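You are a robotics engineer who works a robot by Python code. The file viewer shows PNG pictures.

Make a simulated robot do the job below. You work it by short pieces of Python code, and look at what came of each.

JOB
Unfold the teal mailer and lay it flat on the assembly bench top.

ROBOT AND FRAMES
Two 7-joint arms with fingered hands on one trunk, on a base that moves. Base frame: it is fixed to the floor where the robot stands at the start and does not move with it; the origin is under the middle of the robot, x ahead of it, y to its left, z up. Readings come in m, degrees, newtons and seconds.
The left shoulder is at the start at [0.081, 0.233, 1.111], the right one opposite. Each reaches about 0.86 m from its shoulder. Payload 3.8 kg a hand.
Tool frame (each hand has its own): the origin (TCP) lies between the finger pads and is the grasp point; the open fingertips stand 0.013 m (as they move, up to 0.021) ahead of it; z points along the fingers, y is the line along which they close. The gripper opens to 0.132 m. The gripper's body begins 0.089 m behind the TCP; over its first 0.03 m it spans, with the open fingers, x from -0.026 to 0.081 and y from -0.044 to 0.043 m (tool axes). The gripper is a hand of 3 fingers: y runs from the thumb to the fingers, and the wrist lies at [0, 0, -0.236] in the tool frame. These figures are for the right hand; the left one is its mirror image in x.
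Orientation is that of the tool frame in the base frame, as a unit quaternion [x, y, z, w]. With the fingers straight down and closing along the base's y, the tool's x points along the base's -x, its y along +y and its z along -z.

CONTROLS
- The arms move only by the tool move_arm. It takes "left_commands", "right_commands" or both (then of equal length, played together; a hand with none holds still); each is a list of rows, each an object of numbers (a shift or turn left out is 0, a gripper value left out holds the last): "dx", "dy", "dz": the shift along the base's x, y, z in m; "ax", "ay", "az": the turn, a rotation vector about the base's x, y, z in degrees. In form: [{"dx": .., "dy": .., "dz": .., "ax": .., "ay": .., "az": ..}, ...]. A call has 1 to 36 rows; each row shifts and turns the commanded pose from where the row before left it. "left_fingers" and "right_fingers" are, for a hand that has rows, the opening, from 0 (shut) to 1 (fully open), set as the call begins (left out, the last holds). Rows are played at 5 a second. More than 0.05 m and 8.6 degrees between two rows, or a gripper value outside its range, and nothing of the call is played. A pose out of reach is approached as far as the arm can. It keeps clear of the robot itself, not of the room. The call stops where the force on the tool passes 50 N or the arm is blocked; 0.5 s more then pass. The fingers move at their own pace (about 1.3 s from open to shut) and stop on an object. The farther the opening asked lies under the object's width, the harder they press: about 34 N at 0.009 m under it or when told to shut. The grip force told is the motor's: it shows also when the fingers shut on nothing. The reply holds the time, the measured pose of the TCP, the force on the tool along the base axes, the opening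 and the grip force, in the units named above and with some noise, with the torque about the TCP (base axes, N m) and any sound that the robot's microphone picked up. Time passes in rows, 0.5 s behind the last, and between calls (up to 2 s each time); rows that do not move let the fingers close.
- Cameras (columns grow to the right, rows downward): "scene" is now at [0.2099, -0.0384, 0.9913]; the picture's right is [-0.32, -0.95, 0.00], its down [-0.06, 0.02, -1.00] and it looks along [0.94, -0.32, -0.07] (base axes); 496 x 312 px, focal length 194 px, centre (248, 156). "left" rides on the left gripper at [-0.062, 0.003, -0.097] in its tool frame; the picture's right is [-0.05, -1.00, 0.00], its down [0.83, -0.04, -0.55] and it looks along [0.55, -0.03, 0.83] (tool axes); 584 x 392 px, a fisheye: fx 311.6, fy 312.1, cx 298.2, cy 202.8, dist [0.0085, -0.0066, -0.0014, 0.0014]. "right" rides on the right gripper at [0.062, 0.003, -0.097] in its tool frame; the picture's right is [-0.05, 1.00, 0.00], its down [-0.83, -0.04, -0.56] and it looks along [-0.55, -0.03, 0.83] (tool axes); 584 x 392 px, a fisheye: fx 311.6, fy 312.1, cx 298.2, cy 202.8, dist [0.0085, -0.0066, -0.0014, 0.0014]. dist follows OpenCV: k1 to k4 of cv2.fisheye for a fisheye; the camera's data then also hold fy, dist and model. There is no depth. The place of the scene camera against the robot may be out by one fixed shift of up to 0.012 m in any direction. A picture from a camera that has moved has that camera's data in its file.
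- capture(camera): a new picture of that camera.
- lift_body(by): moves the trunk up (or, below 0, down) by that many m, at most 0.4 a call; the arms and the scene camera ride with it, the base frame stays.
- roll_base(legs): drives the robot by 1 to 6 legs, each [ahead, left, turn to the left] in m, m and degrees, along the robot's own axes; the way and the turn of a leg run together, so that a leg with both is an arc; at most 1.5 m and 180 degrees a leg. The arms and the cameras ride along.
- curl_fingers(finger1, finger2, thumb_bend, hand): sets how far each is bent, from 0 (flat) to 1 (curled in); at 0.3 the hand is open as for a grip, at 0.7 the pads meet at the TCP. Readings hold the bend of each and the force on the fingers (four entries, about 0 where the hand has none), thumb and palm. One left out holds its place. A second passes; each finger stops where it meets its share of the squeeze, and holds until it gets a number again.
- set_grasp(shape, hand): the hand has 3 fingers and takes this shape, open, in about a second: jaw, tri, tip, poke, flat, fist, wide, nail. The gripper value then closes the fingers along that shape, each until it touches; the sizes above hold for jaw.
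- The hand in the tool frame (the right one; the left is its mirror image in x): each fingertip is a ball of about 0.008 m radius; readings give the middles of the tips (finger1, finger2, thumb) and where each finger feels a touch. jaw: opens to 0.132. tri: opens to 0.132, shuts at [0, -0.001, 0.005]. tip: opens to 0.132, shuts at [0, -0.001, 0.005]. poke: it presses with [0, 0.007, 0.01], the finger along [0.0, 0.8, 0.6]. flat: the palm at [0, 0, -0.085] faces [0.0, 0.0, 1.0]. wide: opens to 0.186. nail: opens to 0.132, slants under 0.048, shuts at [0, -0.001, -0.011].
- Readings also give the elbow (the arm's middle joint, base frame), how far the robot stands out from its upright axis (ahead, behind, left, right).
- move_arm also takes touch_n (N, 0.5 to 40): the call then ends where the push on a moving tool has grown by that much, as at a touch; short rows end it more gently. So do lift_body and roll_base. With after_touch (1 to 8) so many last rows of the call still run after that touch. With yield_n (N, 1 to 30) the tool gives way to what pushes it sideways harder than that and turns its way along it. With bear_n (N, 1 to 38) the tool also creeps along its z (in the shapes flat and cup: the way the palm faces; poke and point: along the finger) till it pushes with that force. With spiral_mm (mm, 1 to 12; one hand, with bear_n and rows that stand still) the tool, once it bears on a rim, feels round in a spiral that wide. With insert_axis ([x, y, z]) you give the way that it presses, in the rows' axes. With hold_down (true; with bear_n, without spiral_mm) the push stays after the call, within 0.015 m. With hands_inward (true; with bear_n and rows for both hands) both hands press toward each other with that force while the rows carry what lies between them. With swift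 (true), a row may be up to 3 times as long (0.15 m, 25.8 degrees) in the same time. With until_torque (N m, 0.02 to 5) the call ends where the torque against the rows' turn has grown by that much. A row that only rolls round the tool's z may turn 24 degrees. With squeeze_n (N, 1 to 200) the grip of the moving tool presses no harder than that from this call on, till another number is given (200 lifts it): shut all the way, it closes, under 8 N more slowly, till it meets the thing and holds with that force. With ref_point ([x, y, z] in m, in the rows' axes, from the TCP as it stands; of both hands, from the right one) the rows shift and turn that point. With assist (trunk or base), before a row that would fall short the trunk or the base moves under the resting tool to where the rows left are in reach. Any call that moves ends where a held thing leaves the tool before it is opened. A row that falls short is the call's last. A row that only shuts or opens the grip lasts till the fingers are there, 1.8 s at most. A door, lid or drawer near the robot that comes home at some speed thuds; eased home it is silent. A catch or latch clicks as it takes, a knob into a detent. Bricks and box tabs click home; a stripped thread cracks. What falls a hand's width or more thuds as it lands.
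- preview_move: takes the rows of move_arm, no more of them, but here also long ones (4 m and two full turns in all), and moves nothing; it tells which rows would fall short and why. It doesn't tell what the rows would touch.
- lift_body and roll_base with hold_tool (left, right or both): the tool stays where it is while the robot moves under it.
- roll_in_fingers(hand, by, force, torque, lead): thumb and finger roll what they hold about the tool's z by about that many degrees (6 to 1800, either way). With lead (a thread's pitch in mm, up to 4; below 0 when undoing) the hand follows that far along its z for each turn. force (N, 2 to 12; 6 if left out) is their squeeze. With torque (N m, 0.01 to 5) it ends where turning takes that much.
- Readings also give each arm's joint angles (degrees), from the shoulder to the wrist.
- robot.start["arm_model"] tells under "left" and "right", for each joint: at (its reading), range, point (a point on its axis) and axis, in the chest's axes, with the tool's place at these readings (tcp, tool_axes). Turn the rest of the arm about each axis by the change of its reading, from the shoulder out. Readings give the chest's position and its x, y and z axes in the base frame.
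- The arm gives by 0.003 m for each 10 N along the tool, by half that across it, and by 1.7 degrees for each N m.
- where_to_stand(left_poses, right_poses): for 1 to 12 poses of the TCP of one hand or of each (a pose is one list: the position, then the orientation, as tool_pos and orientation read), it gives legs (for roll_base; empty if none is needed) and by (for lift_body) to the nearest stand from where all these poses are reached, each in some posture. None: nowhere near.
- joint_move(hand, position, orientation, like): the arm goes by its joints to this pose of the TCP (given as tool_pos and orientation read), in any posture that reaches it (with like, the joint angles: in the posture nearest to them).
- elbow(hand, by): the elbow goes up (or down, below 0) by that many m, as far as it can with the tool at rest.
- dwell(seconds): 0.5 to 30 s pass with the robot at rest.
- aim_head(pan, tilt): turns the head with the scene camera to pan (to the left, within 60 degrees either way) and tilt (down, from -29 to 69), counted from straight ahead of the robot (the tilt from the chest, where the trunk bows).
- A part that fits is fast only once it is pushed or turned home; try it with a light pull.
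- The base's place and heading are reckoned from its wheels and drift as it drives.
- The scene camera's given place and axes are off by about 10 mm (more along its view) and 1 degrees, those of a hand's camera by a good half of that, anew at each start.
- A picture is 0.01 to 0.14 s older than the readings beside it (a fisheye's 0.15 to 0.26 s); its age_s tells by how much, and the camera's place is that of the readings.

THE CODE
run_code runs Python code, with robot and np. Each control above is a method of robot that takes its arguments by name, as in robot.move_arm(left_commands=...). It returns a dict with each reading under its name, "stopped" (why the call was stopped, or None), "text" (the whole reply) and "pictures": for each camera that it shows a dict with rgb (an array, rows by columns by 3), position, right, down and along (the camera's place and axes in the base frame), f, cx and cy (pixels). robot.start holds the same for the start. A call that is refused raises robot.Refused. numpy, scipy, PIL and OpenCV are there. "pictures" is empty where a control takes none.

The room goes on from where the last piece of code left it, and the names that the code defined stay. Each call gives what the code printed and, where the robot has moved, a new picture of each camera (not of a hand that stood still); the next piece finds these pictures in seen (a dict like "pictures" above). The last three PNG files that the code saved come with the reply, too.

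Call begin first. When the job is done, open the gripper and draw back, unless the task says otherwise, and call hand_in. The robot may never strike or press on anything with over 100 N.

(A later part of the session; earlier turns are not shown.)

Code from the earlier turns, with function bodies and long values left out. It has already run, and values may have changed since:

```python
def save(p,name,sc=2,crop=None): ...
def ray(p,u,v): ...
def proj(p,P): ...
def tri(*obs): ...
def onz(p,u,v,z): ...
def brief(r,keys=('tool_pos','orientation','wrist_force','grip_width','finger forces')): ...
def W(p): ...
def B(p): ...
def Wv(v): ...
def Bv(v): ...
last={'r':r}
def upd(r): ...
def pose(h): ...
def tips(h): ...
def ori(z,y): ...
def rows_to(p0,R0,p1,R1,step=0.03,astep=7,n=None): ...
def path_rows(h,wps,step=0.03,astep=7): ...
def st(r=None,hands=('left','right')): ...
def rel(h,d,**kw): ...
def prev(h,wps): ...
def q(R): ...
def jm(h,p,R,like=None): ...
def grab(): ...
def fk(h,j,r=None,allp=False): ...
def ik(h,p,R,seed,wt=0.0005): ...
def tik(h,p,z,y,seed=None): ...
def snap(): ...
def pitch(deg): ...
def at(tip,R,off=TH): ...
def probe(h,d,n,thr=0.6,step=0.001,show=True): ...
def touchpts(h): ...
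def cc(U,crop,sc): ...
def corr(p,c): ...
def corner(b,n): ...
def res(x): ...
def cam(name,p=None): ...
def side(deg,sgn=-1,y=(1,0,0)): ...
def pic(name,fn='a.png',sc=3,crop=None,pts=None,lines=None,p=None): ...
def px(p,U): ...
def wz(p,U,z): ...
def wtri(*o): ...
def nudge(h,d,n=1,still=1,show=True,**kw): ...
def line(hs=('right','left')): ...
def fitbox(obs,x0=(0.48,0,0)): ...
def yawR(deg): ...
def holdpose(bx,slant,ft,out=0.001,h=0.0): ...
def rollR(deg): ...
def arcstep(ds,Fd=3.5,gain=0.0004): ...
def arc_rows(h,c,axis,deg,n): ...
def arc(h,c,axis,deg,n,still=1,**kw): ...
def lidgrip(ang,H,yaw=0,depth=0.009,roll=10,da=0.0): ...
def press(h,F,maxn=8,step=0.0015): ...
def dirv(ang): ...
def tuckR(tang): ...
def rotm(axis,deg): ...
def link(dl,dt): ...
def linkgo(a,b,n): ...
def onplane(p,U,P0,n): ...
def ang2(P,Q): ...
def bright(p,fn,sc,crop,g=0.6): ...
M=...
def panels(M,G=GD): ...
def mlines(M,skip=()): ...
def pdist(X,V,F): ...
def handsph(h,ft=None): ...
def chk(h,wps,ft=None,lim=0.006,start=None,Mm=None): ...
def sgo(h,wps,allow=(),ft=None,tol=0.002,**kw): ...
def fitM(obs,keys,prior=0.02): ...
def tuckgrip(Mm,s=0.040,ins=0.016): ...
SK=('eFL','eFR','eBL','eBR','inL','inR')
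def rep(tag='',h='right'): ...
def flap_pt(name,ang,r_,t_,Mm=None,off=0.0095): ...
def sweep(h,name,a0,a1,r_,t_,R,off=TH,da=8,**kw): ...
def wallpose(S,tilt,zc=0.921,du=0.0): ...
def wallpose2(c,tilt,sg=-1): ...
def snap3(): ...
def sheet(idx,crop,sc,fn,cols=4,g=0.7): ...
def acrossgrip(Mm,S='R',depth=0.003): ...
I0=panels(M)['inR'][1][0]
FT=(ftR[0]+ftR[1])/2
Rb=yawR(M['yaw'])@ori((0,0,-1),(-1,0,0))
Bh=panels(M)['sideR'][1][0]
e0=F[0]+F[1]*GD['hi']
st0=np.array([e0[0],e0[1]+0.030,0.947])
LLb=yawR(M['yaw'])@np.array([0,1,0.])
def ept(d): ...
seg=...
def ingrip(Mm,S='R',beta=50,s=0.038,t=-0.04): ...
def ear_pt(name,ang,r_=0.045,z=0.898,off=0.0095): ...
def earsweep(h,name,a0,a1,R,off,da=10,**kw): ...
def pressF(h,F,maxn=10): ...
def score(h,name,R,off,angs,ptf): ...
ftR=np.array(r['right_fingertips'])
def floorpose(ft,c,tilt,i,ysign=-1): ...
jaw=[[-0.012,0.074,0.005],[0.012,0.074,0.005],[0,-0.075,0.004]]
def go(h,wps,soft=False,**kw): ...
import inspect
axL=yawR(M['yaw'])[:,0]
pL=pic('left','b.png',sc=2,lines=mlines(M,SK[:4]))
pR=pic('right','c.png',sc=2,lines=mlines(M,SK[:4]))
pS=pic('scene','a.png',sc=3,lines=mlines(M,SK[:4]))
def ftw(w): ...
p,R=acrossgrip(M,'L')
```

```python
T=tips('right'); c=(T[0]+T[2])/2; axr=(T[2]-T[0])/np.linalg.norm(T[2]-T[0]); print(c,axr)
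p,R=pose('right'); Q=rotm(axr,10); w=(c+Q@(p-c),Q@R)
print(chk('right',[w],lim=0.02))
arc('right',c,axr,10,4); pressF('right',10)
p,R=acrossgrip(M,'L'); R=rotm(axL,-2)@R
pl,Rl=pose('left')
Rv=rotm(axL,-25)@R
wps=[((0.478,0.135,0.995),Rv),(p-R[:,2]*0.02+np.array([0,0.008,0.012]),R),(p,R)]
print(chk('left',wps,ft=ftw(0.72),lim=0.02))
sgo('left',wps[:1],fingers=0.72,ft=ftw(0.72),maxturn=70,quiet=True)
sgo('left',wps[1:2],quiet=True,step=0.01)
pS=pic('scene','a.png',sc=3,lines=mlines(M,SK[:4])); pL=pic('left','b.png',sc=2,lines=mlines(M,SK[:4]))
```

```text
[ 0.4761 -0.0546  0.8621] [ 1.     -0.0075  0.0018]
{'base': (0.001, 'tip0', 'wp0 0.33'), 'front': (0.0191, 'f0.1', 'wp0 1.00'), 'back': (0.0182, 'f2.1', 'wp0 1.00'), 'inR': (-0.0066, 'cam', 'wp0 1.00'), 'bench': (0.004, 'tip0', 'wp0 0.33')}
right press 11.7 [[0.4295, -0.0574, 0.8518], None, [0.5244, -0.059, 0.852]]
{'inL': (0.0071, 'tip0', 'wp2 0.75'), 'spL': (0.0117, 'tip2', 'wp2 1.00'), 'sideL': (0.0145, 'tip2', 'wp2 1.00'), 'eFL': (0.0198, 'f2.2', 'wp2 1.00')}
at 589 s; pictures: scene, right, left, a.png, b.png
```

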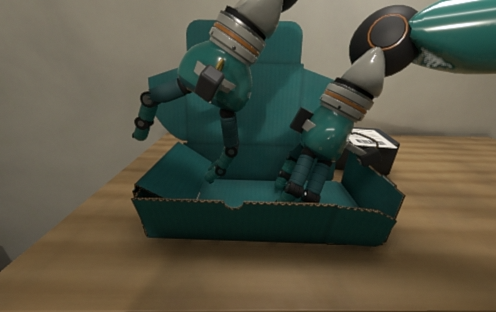

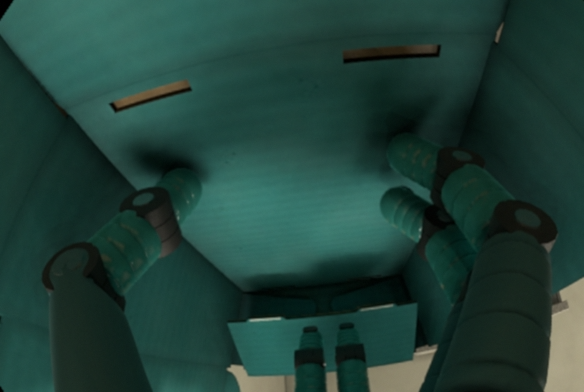

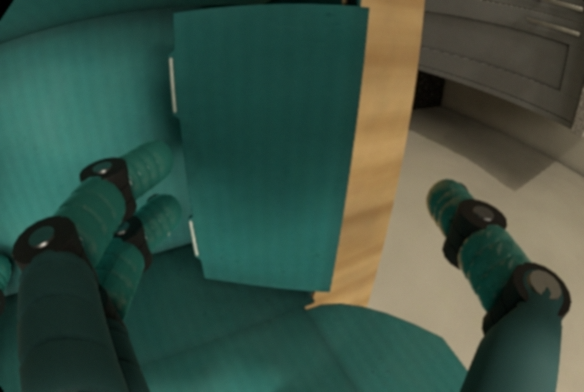

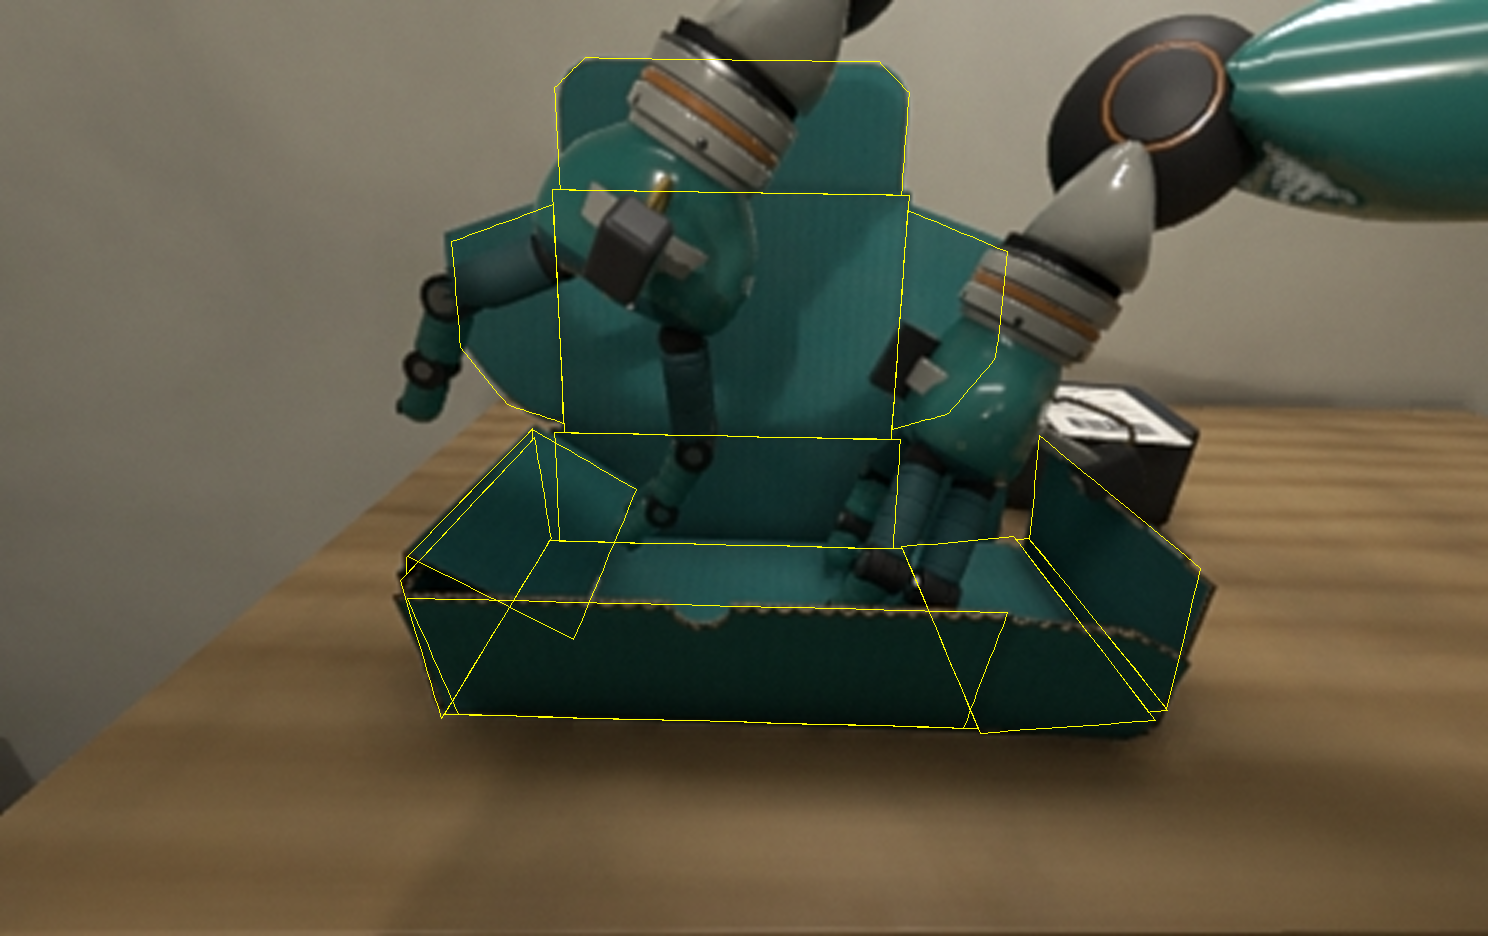

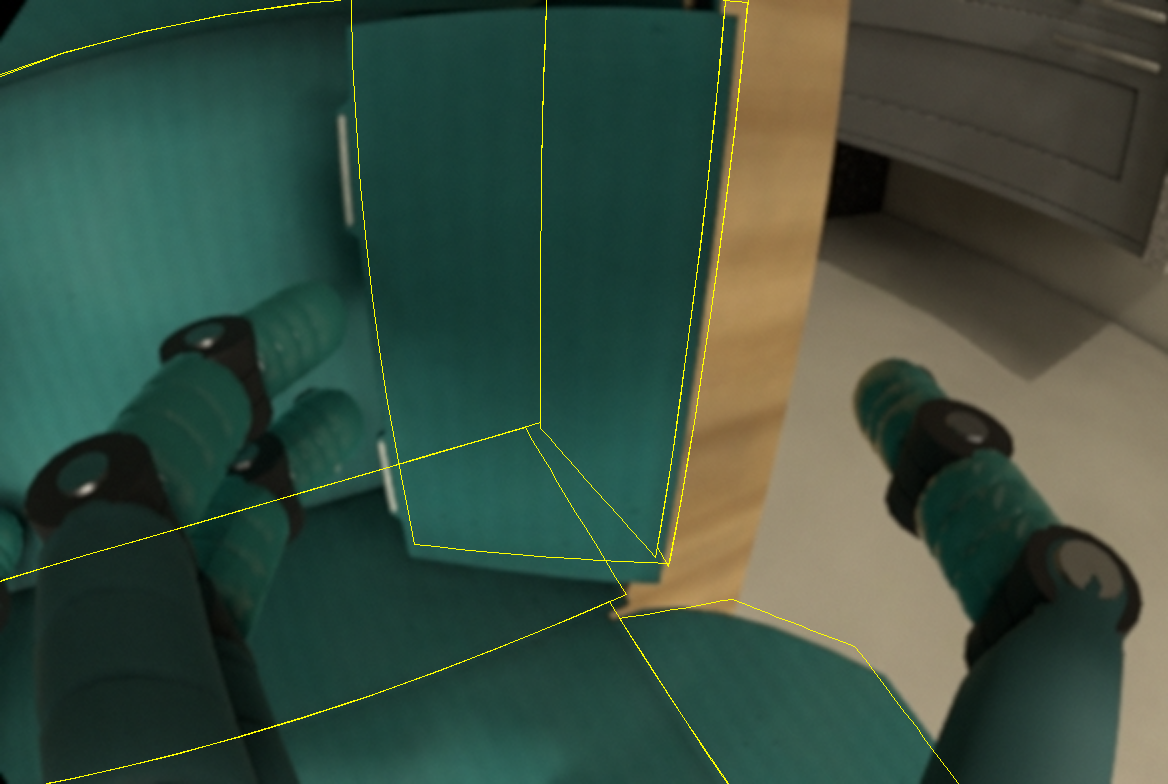

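```python
go('left',wps[2:],quiet=True,step=0.008)
r=upd(robot.move_arm(left_commands=[{}]*6,left_fingers=0.3,squeeze_n=4)); r=upd(robot.dwell(seconds=0.8)); rep('grip','left'); print(tips('left'),touchpts('left'))
pS=pic('scene','a.png',sc=3,lines=mlines(M,SK[:4])); pL=pic('left','b.png',sc=2,lines=mlines(M,SK[:4]))
```

```text
grip F [ 0.  -2.5 -0.2] M [-0.03  0.   -0.01] ff [2.7 1.7 1.4] w 0.0684 other [-0.5 -0.3 10. ]   
[[0.4646 0.0682 0.8889]
 [0.4897 0.0678 0.8872]
 [0.4789 0.1407 0.9334]] [[0.4663, 0.0727, 0.8935], [0.4889, 0.072, 0.8938], [0.4782, 0.1338, 0.9319]]
at 593 s; pictures: scene, left, a.png, b.png
```

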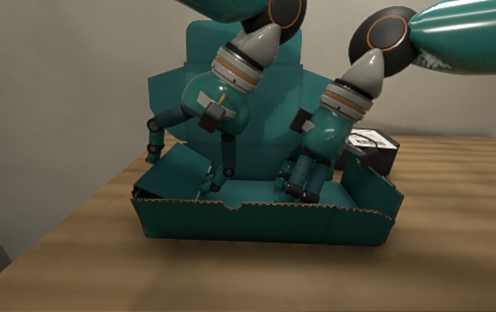

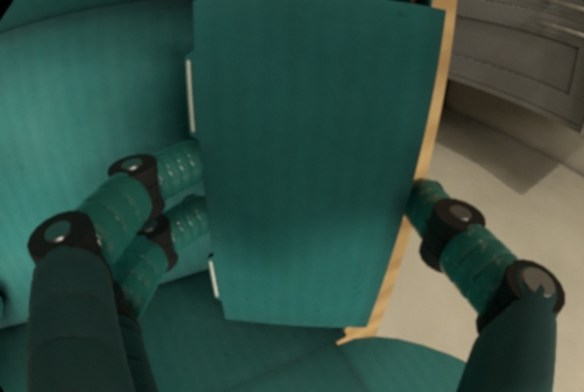

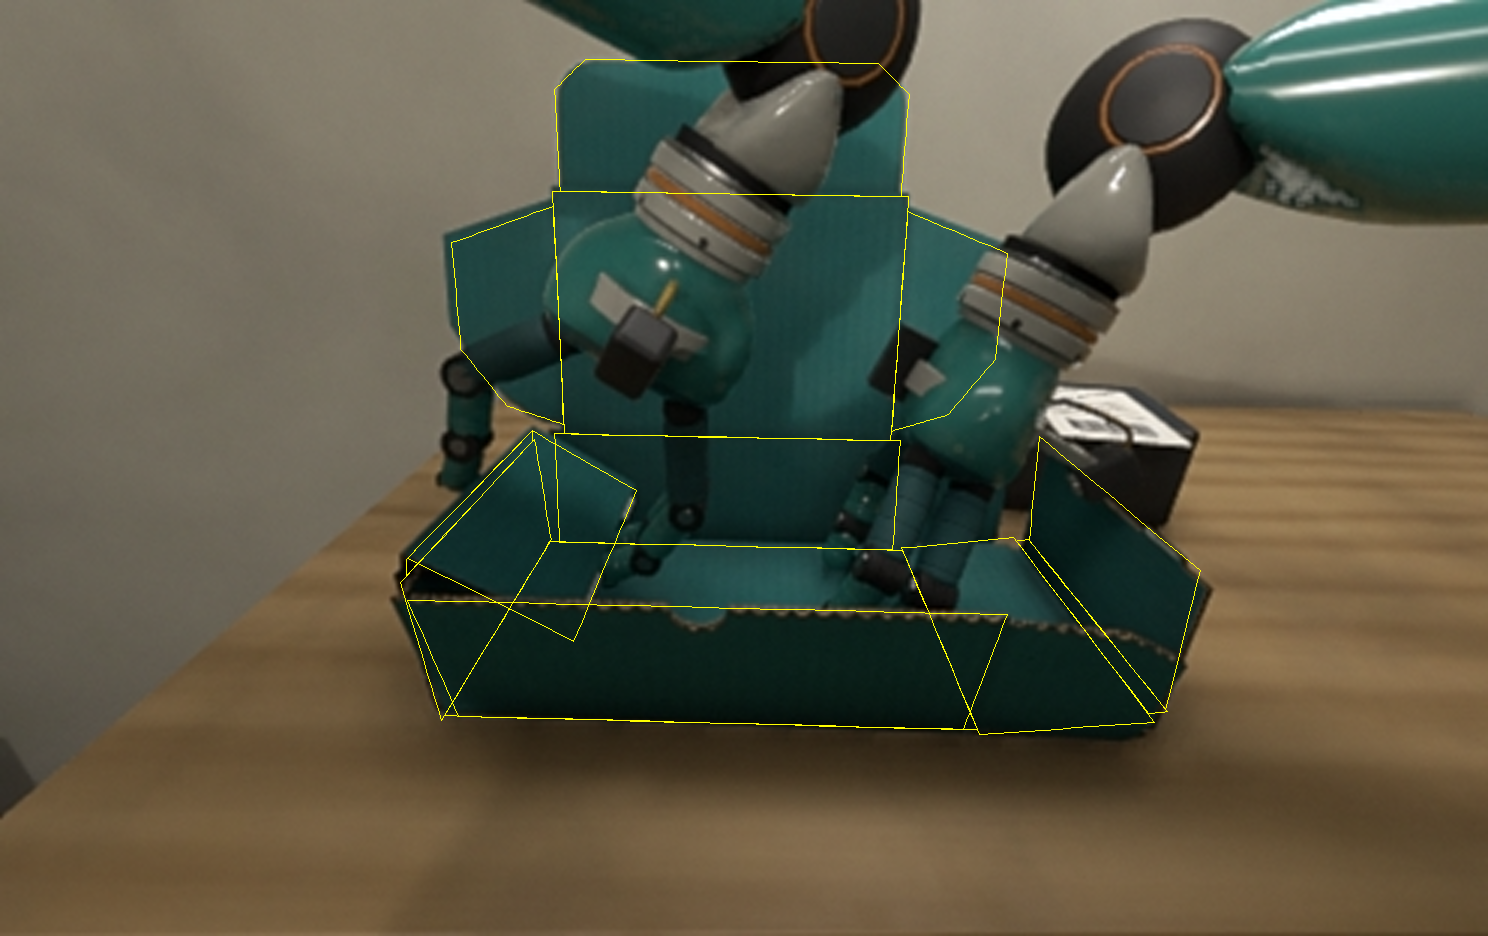

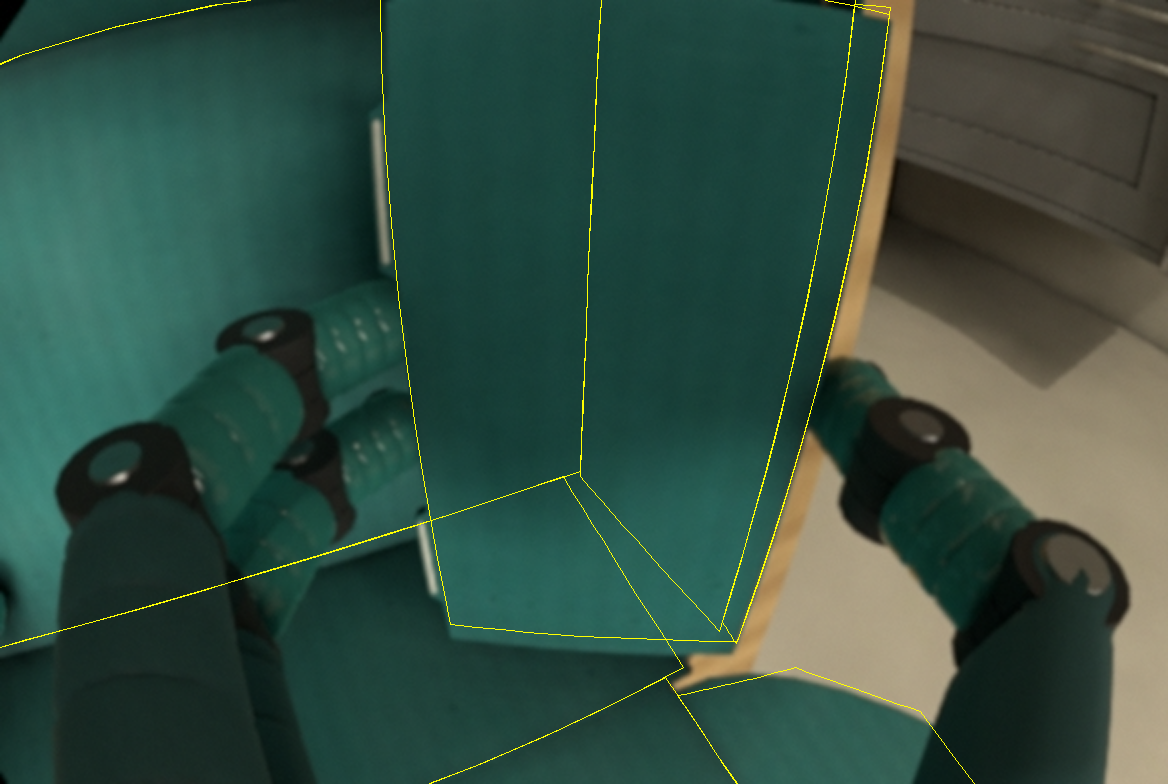

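```python
IL=np.array([0.478,0.1325,0.9312]); FR=[]
for i in range(8):
    arc('left',IL,axL,-7,2); rep('%d'%(7*(i+1)),'left'); snap3()
    if last['r']['stopped'] or max(last['r']['left_finger forces'])>15 or last['r']['left_grip_width']<0.06: break
print(tips('left'),touchpts('left'))
sheet(0,(90,90,290,260),1.7,'a.png',cols=4)
```

```text
7 F [-0.1 -0.3 -1.5] M [-0.09  0.02  0.02] ff [1.8 1.3 2.9] w 0.0685 other [ 1.3 -1.6 10.8]   
14 F [-2.3  0.6 -1.6] M [-0.04  0.03 -0.01] ff [1.6 1.3 3.3] w 0.0685 other [-0.1 -3.  10.8]   
21 F [-1.6  0.9 -0.8] M [ 0.01  0.02 -0.02] ff [1.5 1.2 3.5] w 0.0689 other [-0.5 -1.7 11.2]   
28 F [-0.9  0.9  0.4] M [ 0.02 -0.02  0.01] ff [1.4 1.1 3.6] w 0.0685 other [-0.3 -2.  11.4]   
35 F [-0.4  1.5 -0.5] M [ 0.07 -0.03  0.01] ff [1.2 0.9 3.9] w 0.0688 other [-0.  -0.9 10.3]   
42 F [-0.5  1.9  0.9] M [ 0.06 -0.02 -0.02] ff [1.3 1.1 4.1] w 0.0688 other [ 0.4 -1.6 11.1]   
49 F [0.5 0.  1.3] M [ 0.11  0.   -0.04] ff [1.4 1.2 3.6] w 0.0688 other [-0.9 -1.8  9.6]   
56 F [-0.5  1.3  1.4] M [ 0.12 -0.02  0.02] ff [1.5 1.1 3.6] w 0.0688 other [-0.4 -1.  11.1]   
[[0.4663 0.0646 0.9575]
 [0.4904 0.0632 0.9576]
 [0.4809 0.1416 0.923 ]] [[0.4681, 0.0707, 0.9565], [0.4912, 0.071, 0.9566], [0.4803, 0.1352, 0.925]]
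at 599 s; pictures: scene, left, a.png
```

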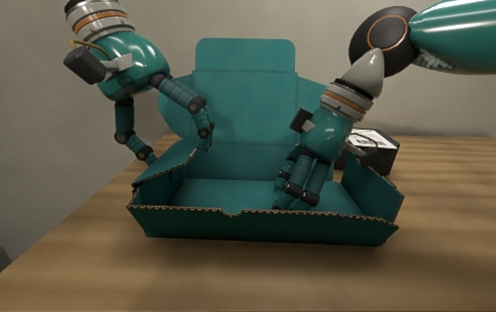

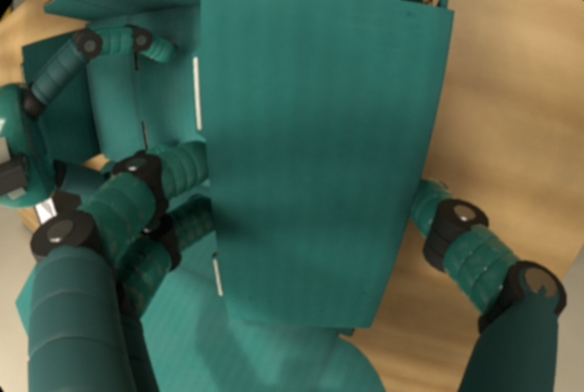

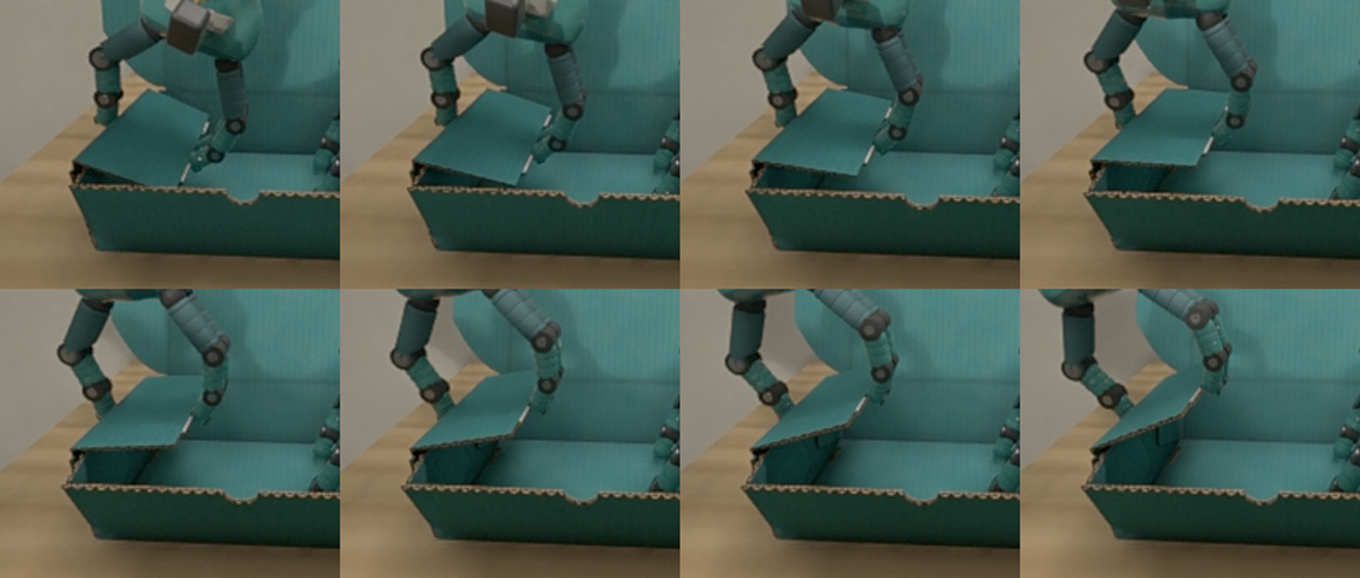

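```python
r=upd(robot.move_arm(left_commands=[{}]*5,left_fingers=0.8)); rep('open','left')
p,R=pose('left')
go('left',[(p-R[:,2]*0.03+np.array([0,0,0.005]),R)],step=0.008,quiet=True)
RPU=rotm(axL,-10)@yawR(M['yaw'])@ori((0,0,-1),(0,-1,0))
FO=np.array([0,0.074,0.005])
go('left',[at((0.478,0.04,0.985),RPU,FO)],fingers=1.0,quiet=True)
M.update(spL=2,inL=87,front=72,back=68)
pS=pic('scene','a.png',sc=3,lines=mlines(M)); pL=pic('left','b.png',sc=2,lines=mlines(M,SK[:4]))
```

```text
open F [ 0.4  1.7 -1.3] M [0.02 0.02 0.  ] ff [0.1 0.1 1.4] w 0.1059 other [-1.8 -2.1 10.7]
at 603 s; pictures: scene, left, a.png, b.png
```

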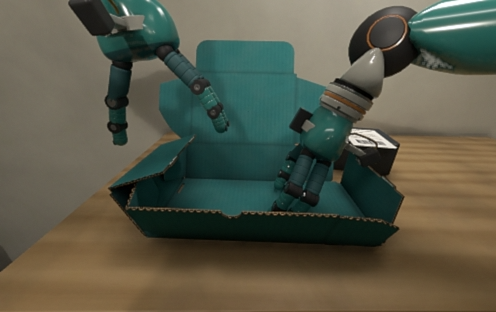

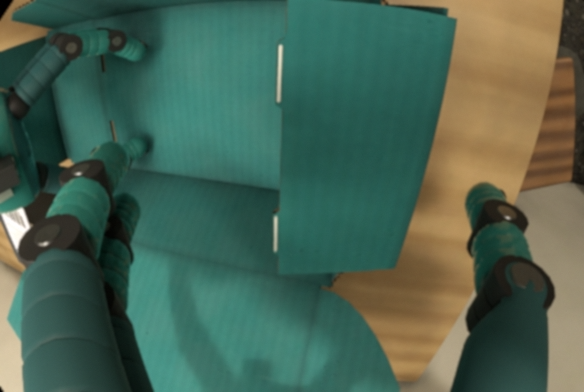

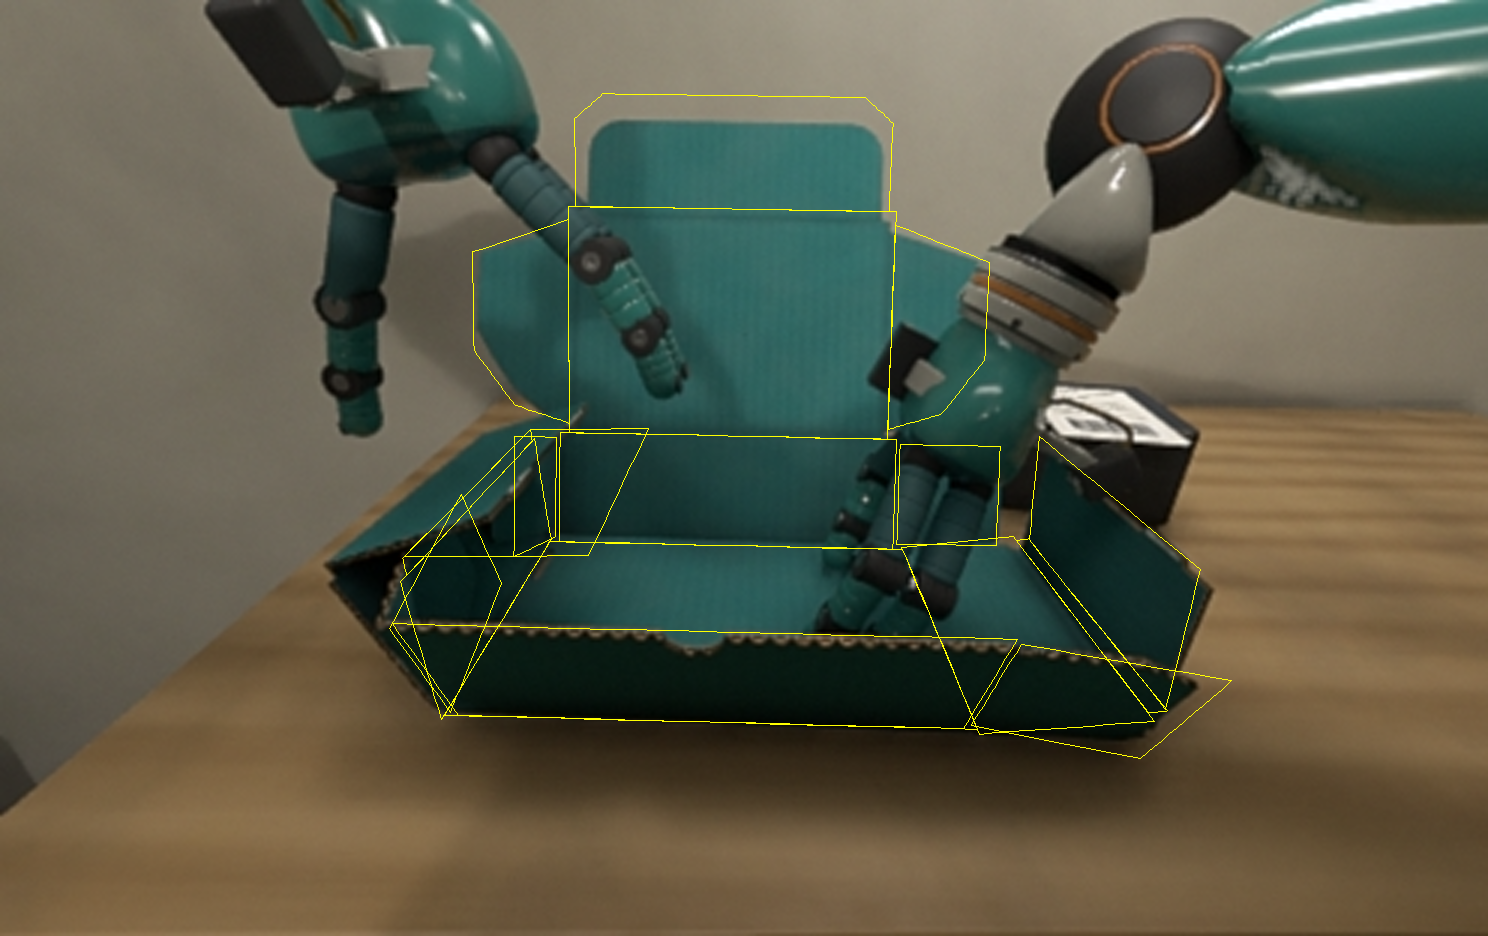

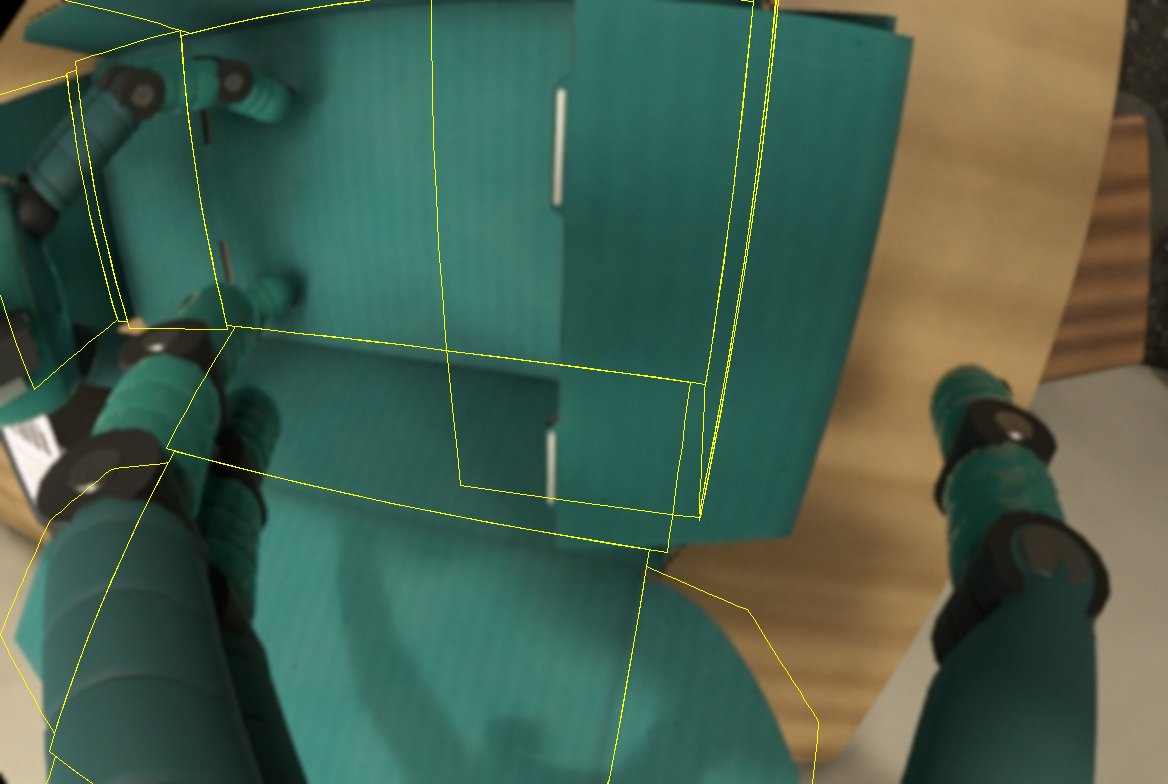

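```python
M.update(sideL=72)
fitM([(pS,'inL',3,(330,567)),(pS,'inL',0,(486,432)),(pS,'inL',1,(587,410)),(pL,'inL',0,(790,535)),(pL,'inL',3,(911,38)),(pL,'inL',1,(557,547)),(pL,'inL',(1,2),(572,60)),(pS,'front',(1,2),(500,630)),(pS,'front',(1,2),(900,640)),(pS,'tuck',(2,3),(735,122))],['sideL','spL','inL','front','back'],prior=0.05)
V,F=panels(M)['inL']; eL=(V[1]+V[2])/2; HL=panels(M)['sideL'][1][0]; print(eL,HL)
def eptL(d): return HL+rotm(axL,-d)@(eL-HL)+np.array([0,-0.009,-0.011])
s0=eptL(0)+np.array([0,-0.012,0])
sgo('left',[at(s0+[0,0,0.03],RPU,FO),at(s0,RPU,FO)],step=0.01,quiet=True)
FR=[]
for d in (0,15,30,45,60,70,78):
    go('left',[at(eptL(d),RPU,FO)],step=0.008,quiet=True); rep(str(d),'left'); snap3()
    if max(last['r']['left_finger forces'])>6: break
sheet(0,(20,60,290,280),1.3,'a.png',cols=4)
```

```text
{'sideL': 67.3618, 'spL': 0.5735, 'inL': 91.1954, 'front': 70.9227, 'back': 62.176} res [ 0.8  0.5 -1.1  2.1  0.7 -3.3  3.8 -9.3  0.7 -9.6  0.8 -0.7  1.9 -0.
  0.  -0. ]
[0.4773 0.0959 0.9513] [0.4779 0.1324 0.8515]
0 F [ 0.  -0.6  0.3] M [-0.02  0.03 -0.03] ff [0. 0. 0.] w 0.1319 other [-0.1 -0.1 10.4]   
15 F [ 0.7 -0.5  0.2] M [-0.01  0.01 -0.03] ff [0.1 0.3 0. ] w 0.1319 other [-0.7  0.2 10.1]   
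30 F [-0.2 -0.4 -0.8] M [-0.02  0.01 -0.02] ff [0.3 0.2 0. ] w 0.1318 other [-0.1 -0.6  9.6]   
45 F [ 0.1 -0.2  1.1] M [-0.02 -0.01 -0.02] ff [0.1 0.4 0. ] w 0.1319 other [-0.4 -1.5  9.5]   
60 F [-0.4 -0.5  0.4] M [ 0.02 -0.01  0.  ] ff [0.  0.3 0. ] w 0.1319 other [ 0.1 -0.9 10.2]   
70 F [-0.5 -0.9 -0.2] M [-0.03 -0.03  0.  ] ff [0.1 0.4 0.1] w 0.1319 other [-0.3 -1.5 10.5]   
78 F [-0.6 -0.   0.2] M [-0.02 -0.05 -0.02] ff [0.2 0.5 0.1] w 0.1319 other [-0.2 -0.6  9.9]
at 612 s; pictures: scene, left, a.png
```

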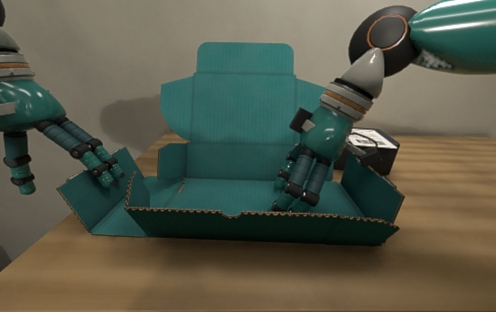

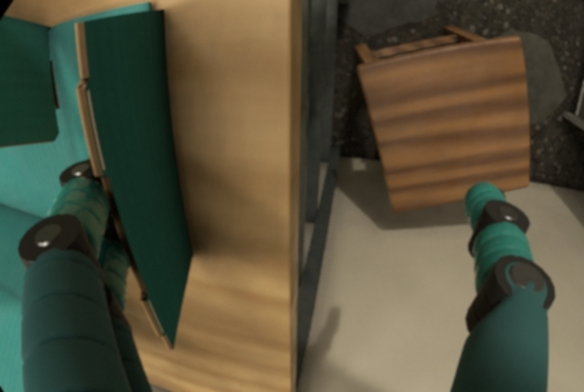

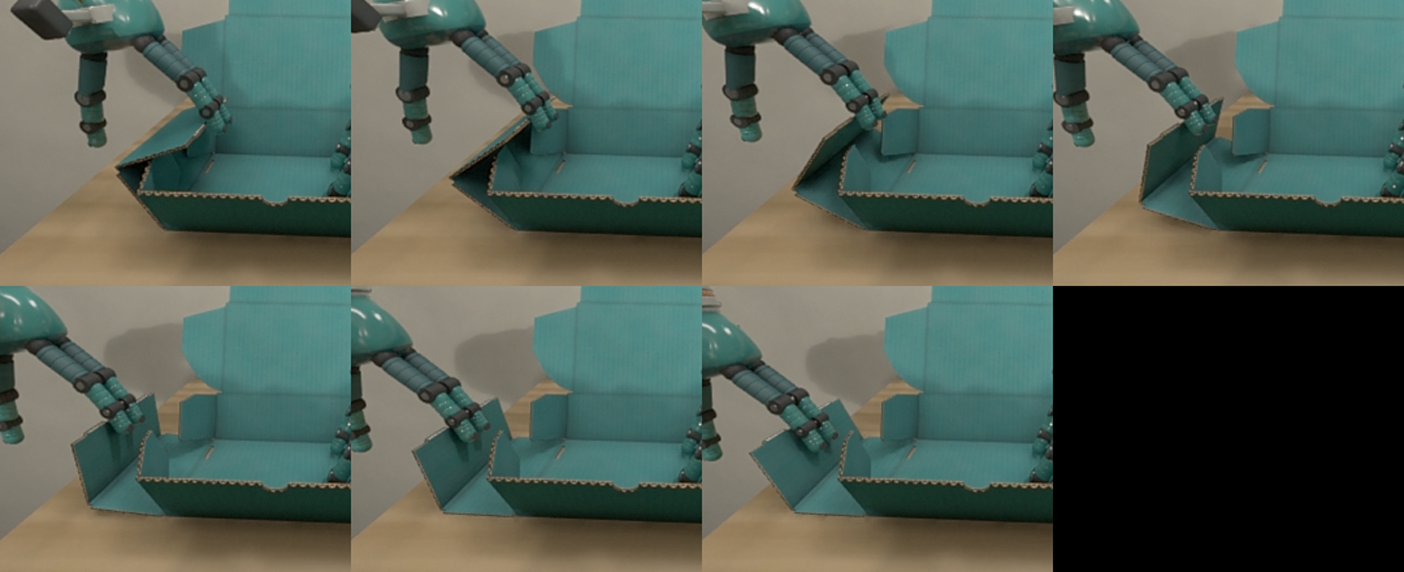

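```python
print(tips('left'),touchpts('left'))
IH=np.array([0.479,0.2125,0.852])
def inpt(phi,r_=0.054,I=IH,sg=1):
    f=np.radians(phi); return I+np.array([0,sg*(r_*np.cos(f)-0.0098*np.sin(f)),r_*np.sin(f)+0.0098*np.cos(f)])
FR=[]
RPV=yawR(M['yaw'])@ori((0,0,-1),(0,-1,0))
for phi,tl in ((60,8),(48,5),(36,2),(24,0),(14,0),(6,0)):
    go('left',[at(inpt(phi),rotm(axL,-tl)@RPV,FO)],step=0.006,quiet=True); rep(str(phi),'left'); snap3()
    if max(last['r']['left_finger forces'])>6: break
sheet(0,(20,150,190,260),2.6,'a.png',cols=3); sheet(2,(0,0,330,392),1.2,'b.png',cols=3)
```

```text
[[0.4676 0.2107 0.8953]
 [0.4921 0.2105 0.8953]
 [0.4828 0.3576 0.8686]] [None, [0.4922, 0.2293, 0.9198], None]
60 F [ 0.7 -0.5  0.4] M [-0.02 -0.02  0.  ] ff [0.2 0.4 0. ] w 0.1319 other [-1.1 -0.6 10.7]   
48 F [-0.1 -0.6  0.5] M [-0.03 -0.01  0.03] ff [0.2 0.7 0. ] w 0.1319 other [-0.8 -0.9 10.4]   
36 F [ 0.9 -0.7  0.8] M [-0.07  0.03  0.02] ff [0.1 0.6 0. ] w 0.1319 other [-0.4 -0.7  9.2]   
24 F [-0.5 -1.1 -0.1] M [-0.01  0.04 -0.03] ff [0.  0.4 0. ] w 0.1316 other [-0.2 -1.3 10.5]   
14 F [ 0.2 -0.3  0. ] M [-0.05 -0.   -0.02] ff [0.  0.6 0.1] w 0.1317 other [ 0.5  0.5 10.8]   
6 F [ 0.  -0.1  0.6] M [-0.07  0.04 -0.02] ff [0.5 0.2 0.1] w 0.1312 other [ 0.7 -0.3  9.9]
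at 619 s; pictures: scene, left, a.png, b.png
```

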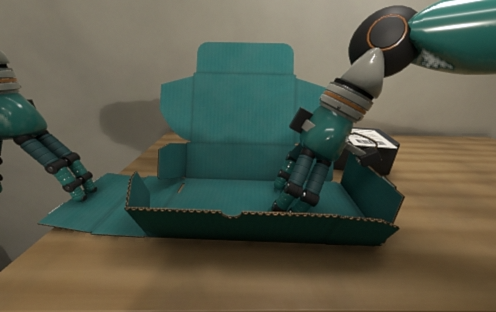

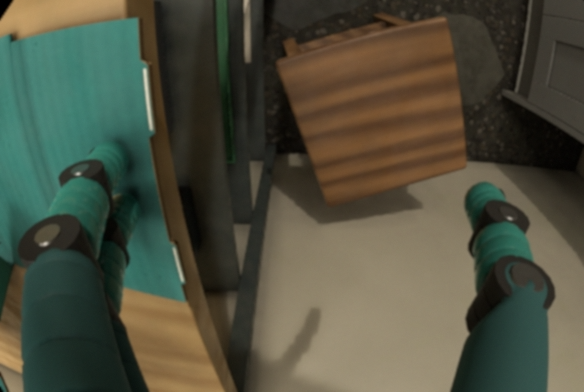

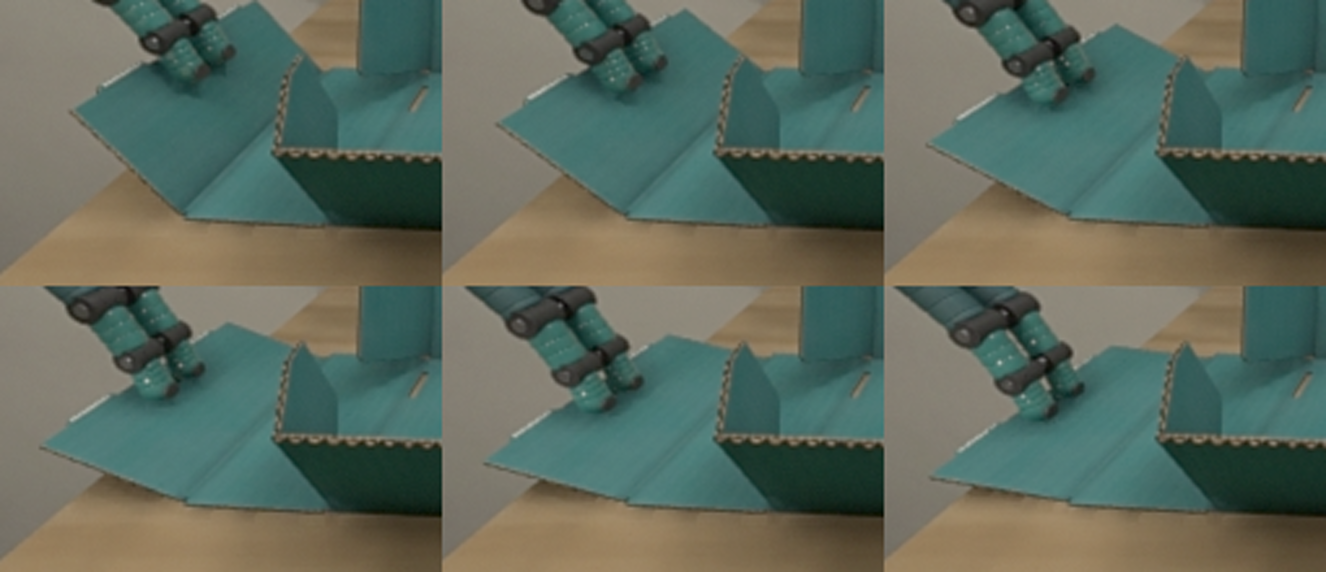

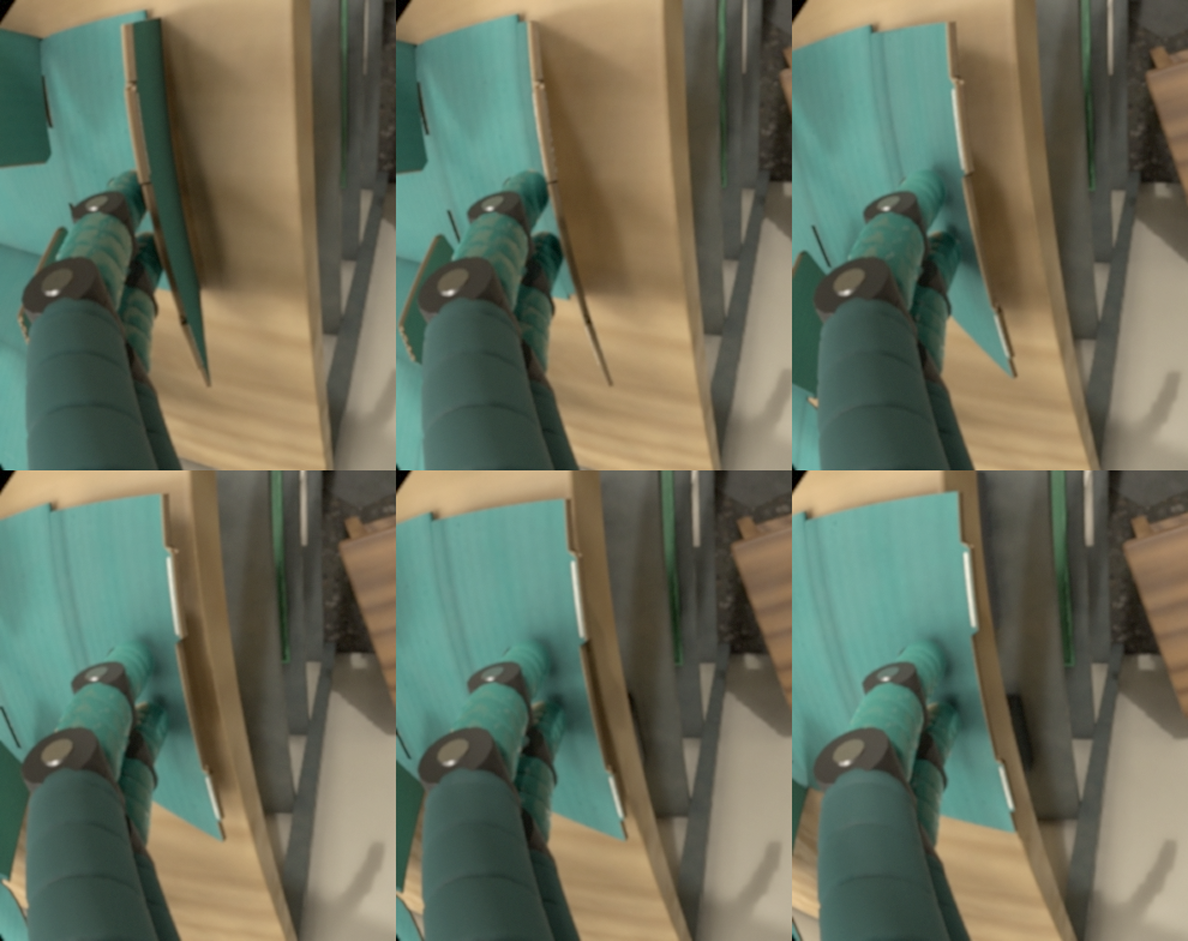

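```python
probe('left',(0,0,-1),9,thr=2.0,step=0.001,show=False); rep('down','left'); print(tips('left'),touchpts('left'))
pS0=pic('scene','a.png',sc=6,crop=(20,150,190,260))
go('left',[at((0.479,0.24,0.95),RPV,FO)],step=0.008,quiet=True)
M.update(sideL=10,spL=0,inL=15,eFL=75,eBL=75)
pS=pic('scene','b.png',sc=6,crop=(20,130,210,260),lines=mlines(M)); pL=pic('left','c.png',sc=2,lines=mlines(M))
```

```text
down F [0.5 1.9 3.6] M [-0.21  0.01  0.02] ff [2.  1.7 0.1] w 0.1318 other [ 0.6 -0.9 10. ]   
[[0.4686 0.2656 0.8603]
 [0.4931 0.2656 0.86  ]
 [0.4832 0.4149 0.859 ]] [[0.4686, 0.2648, 0.8532], [0.4915, 0.2646, 0.852], None]
at 627 s; pictures: scene, left, a.png, b.png, c.png
```

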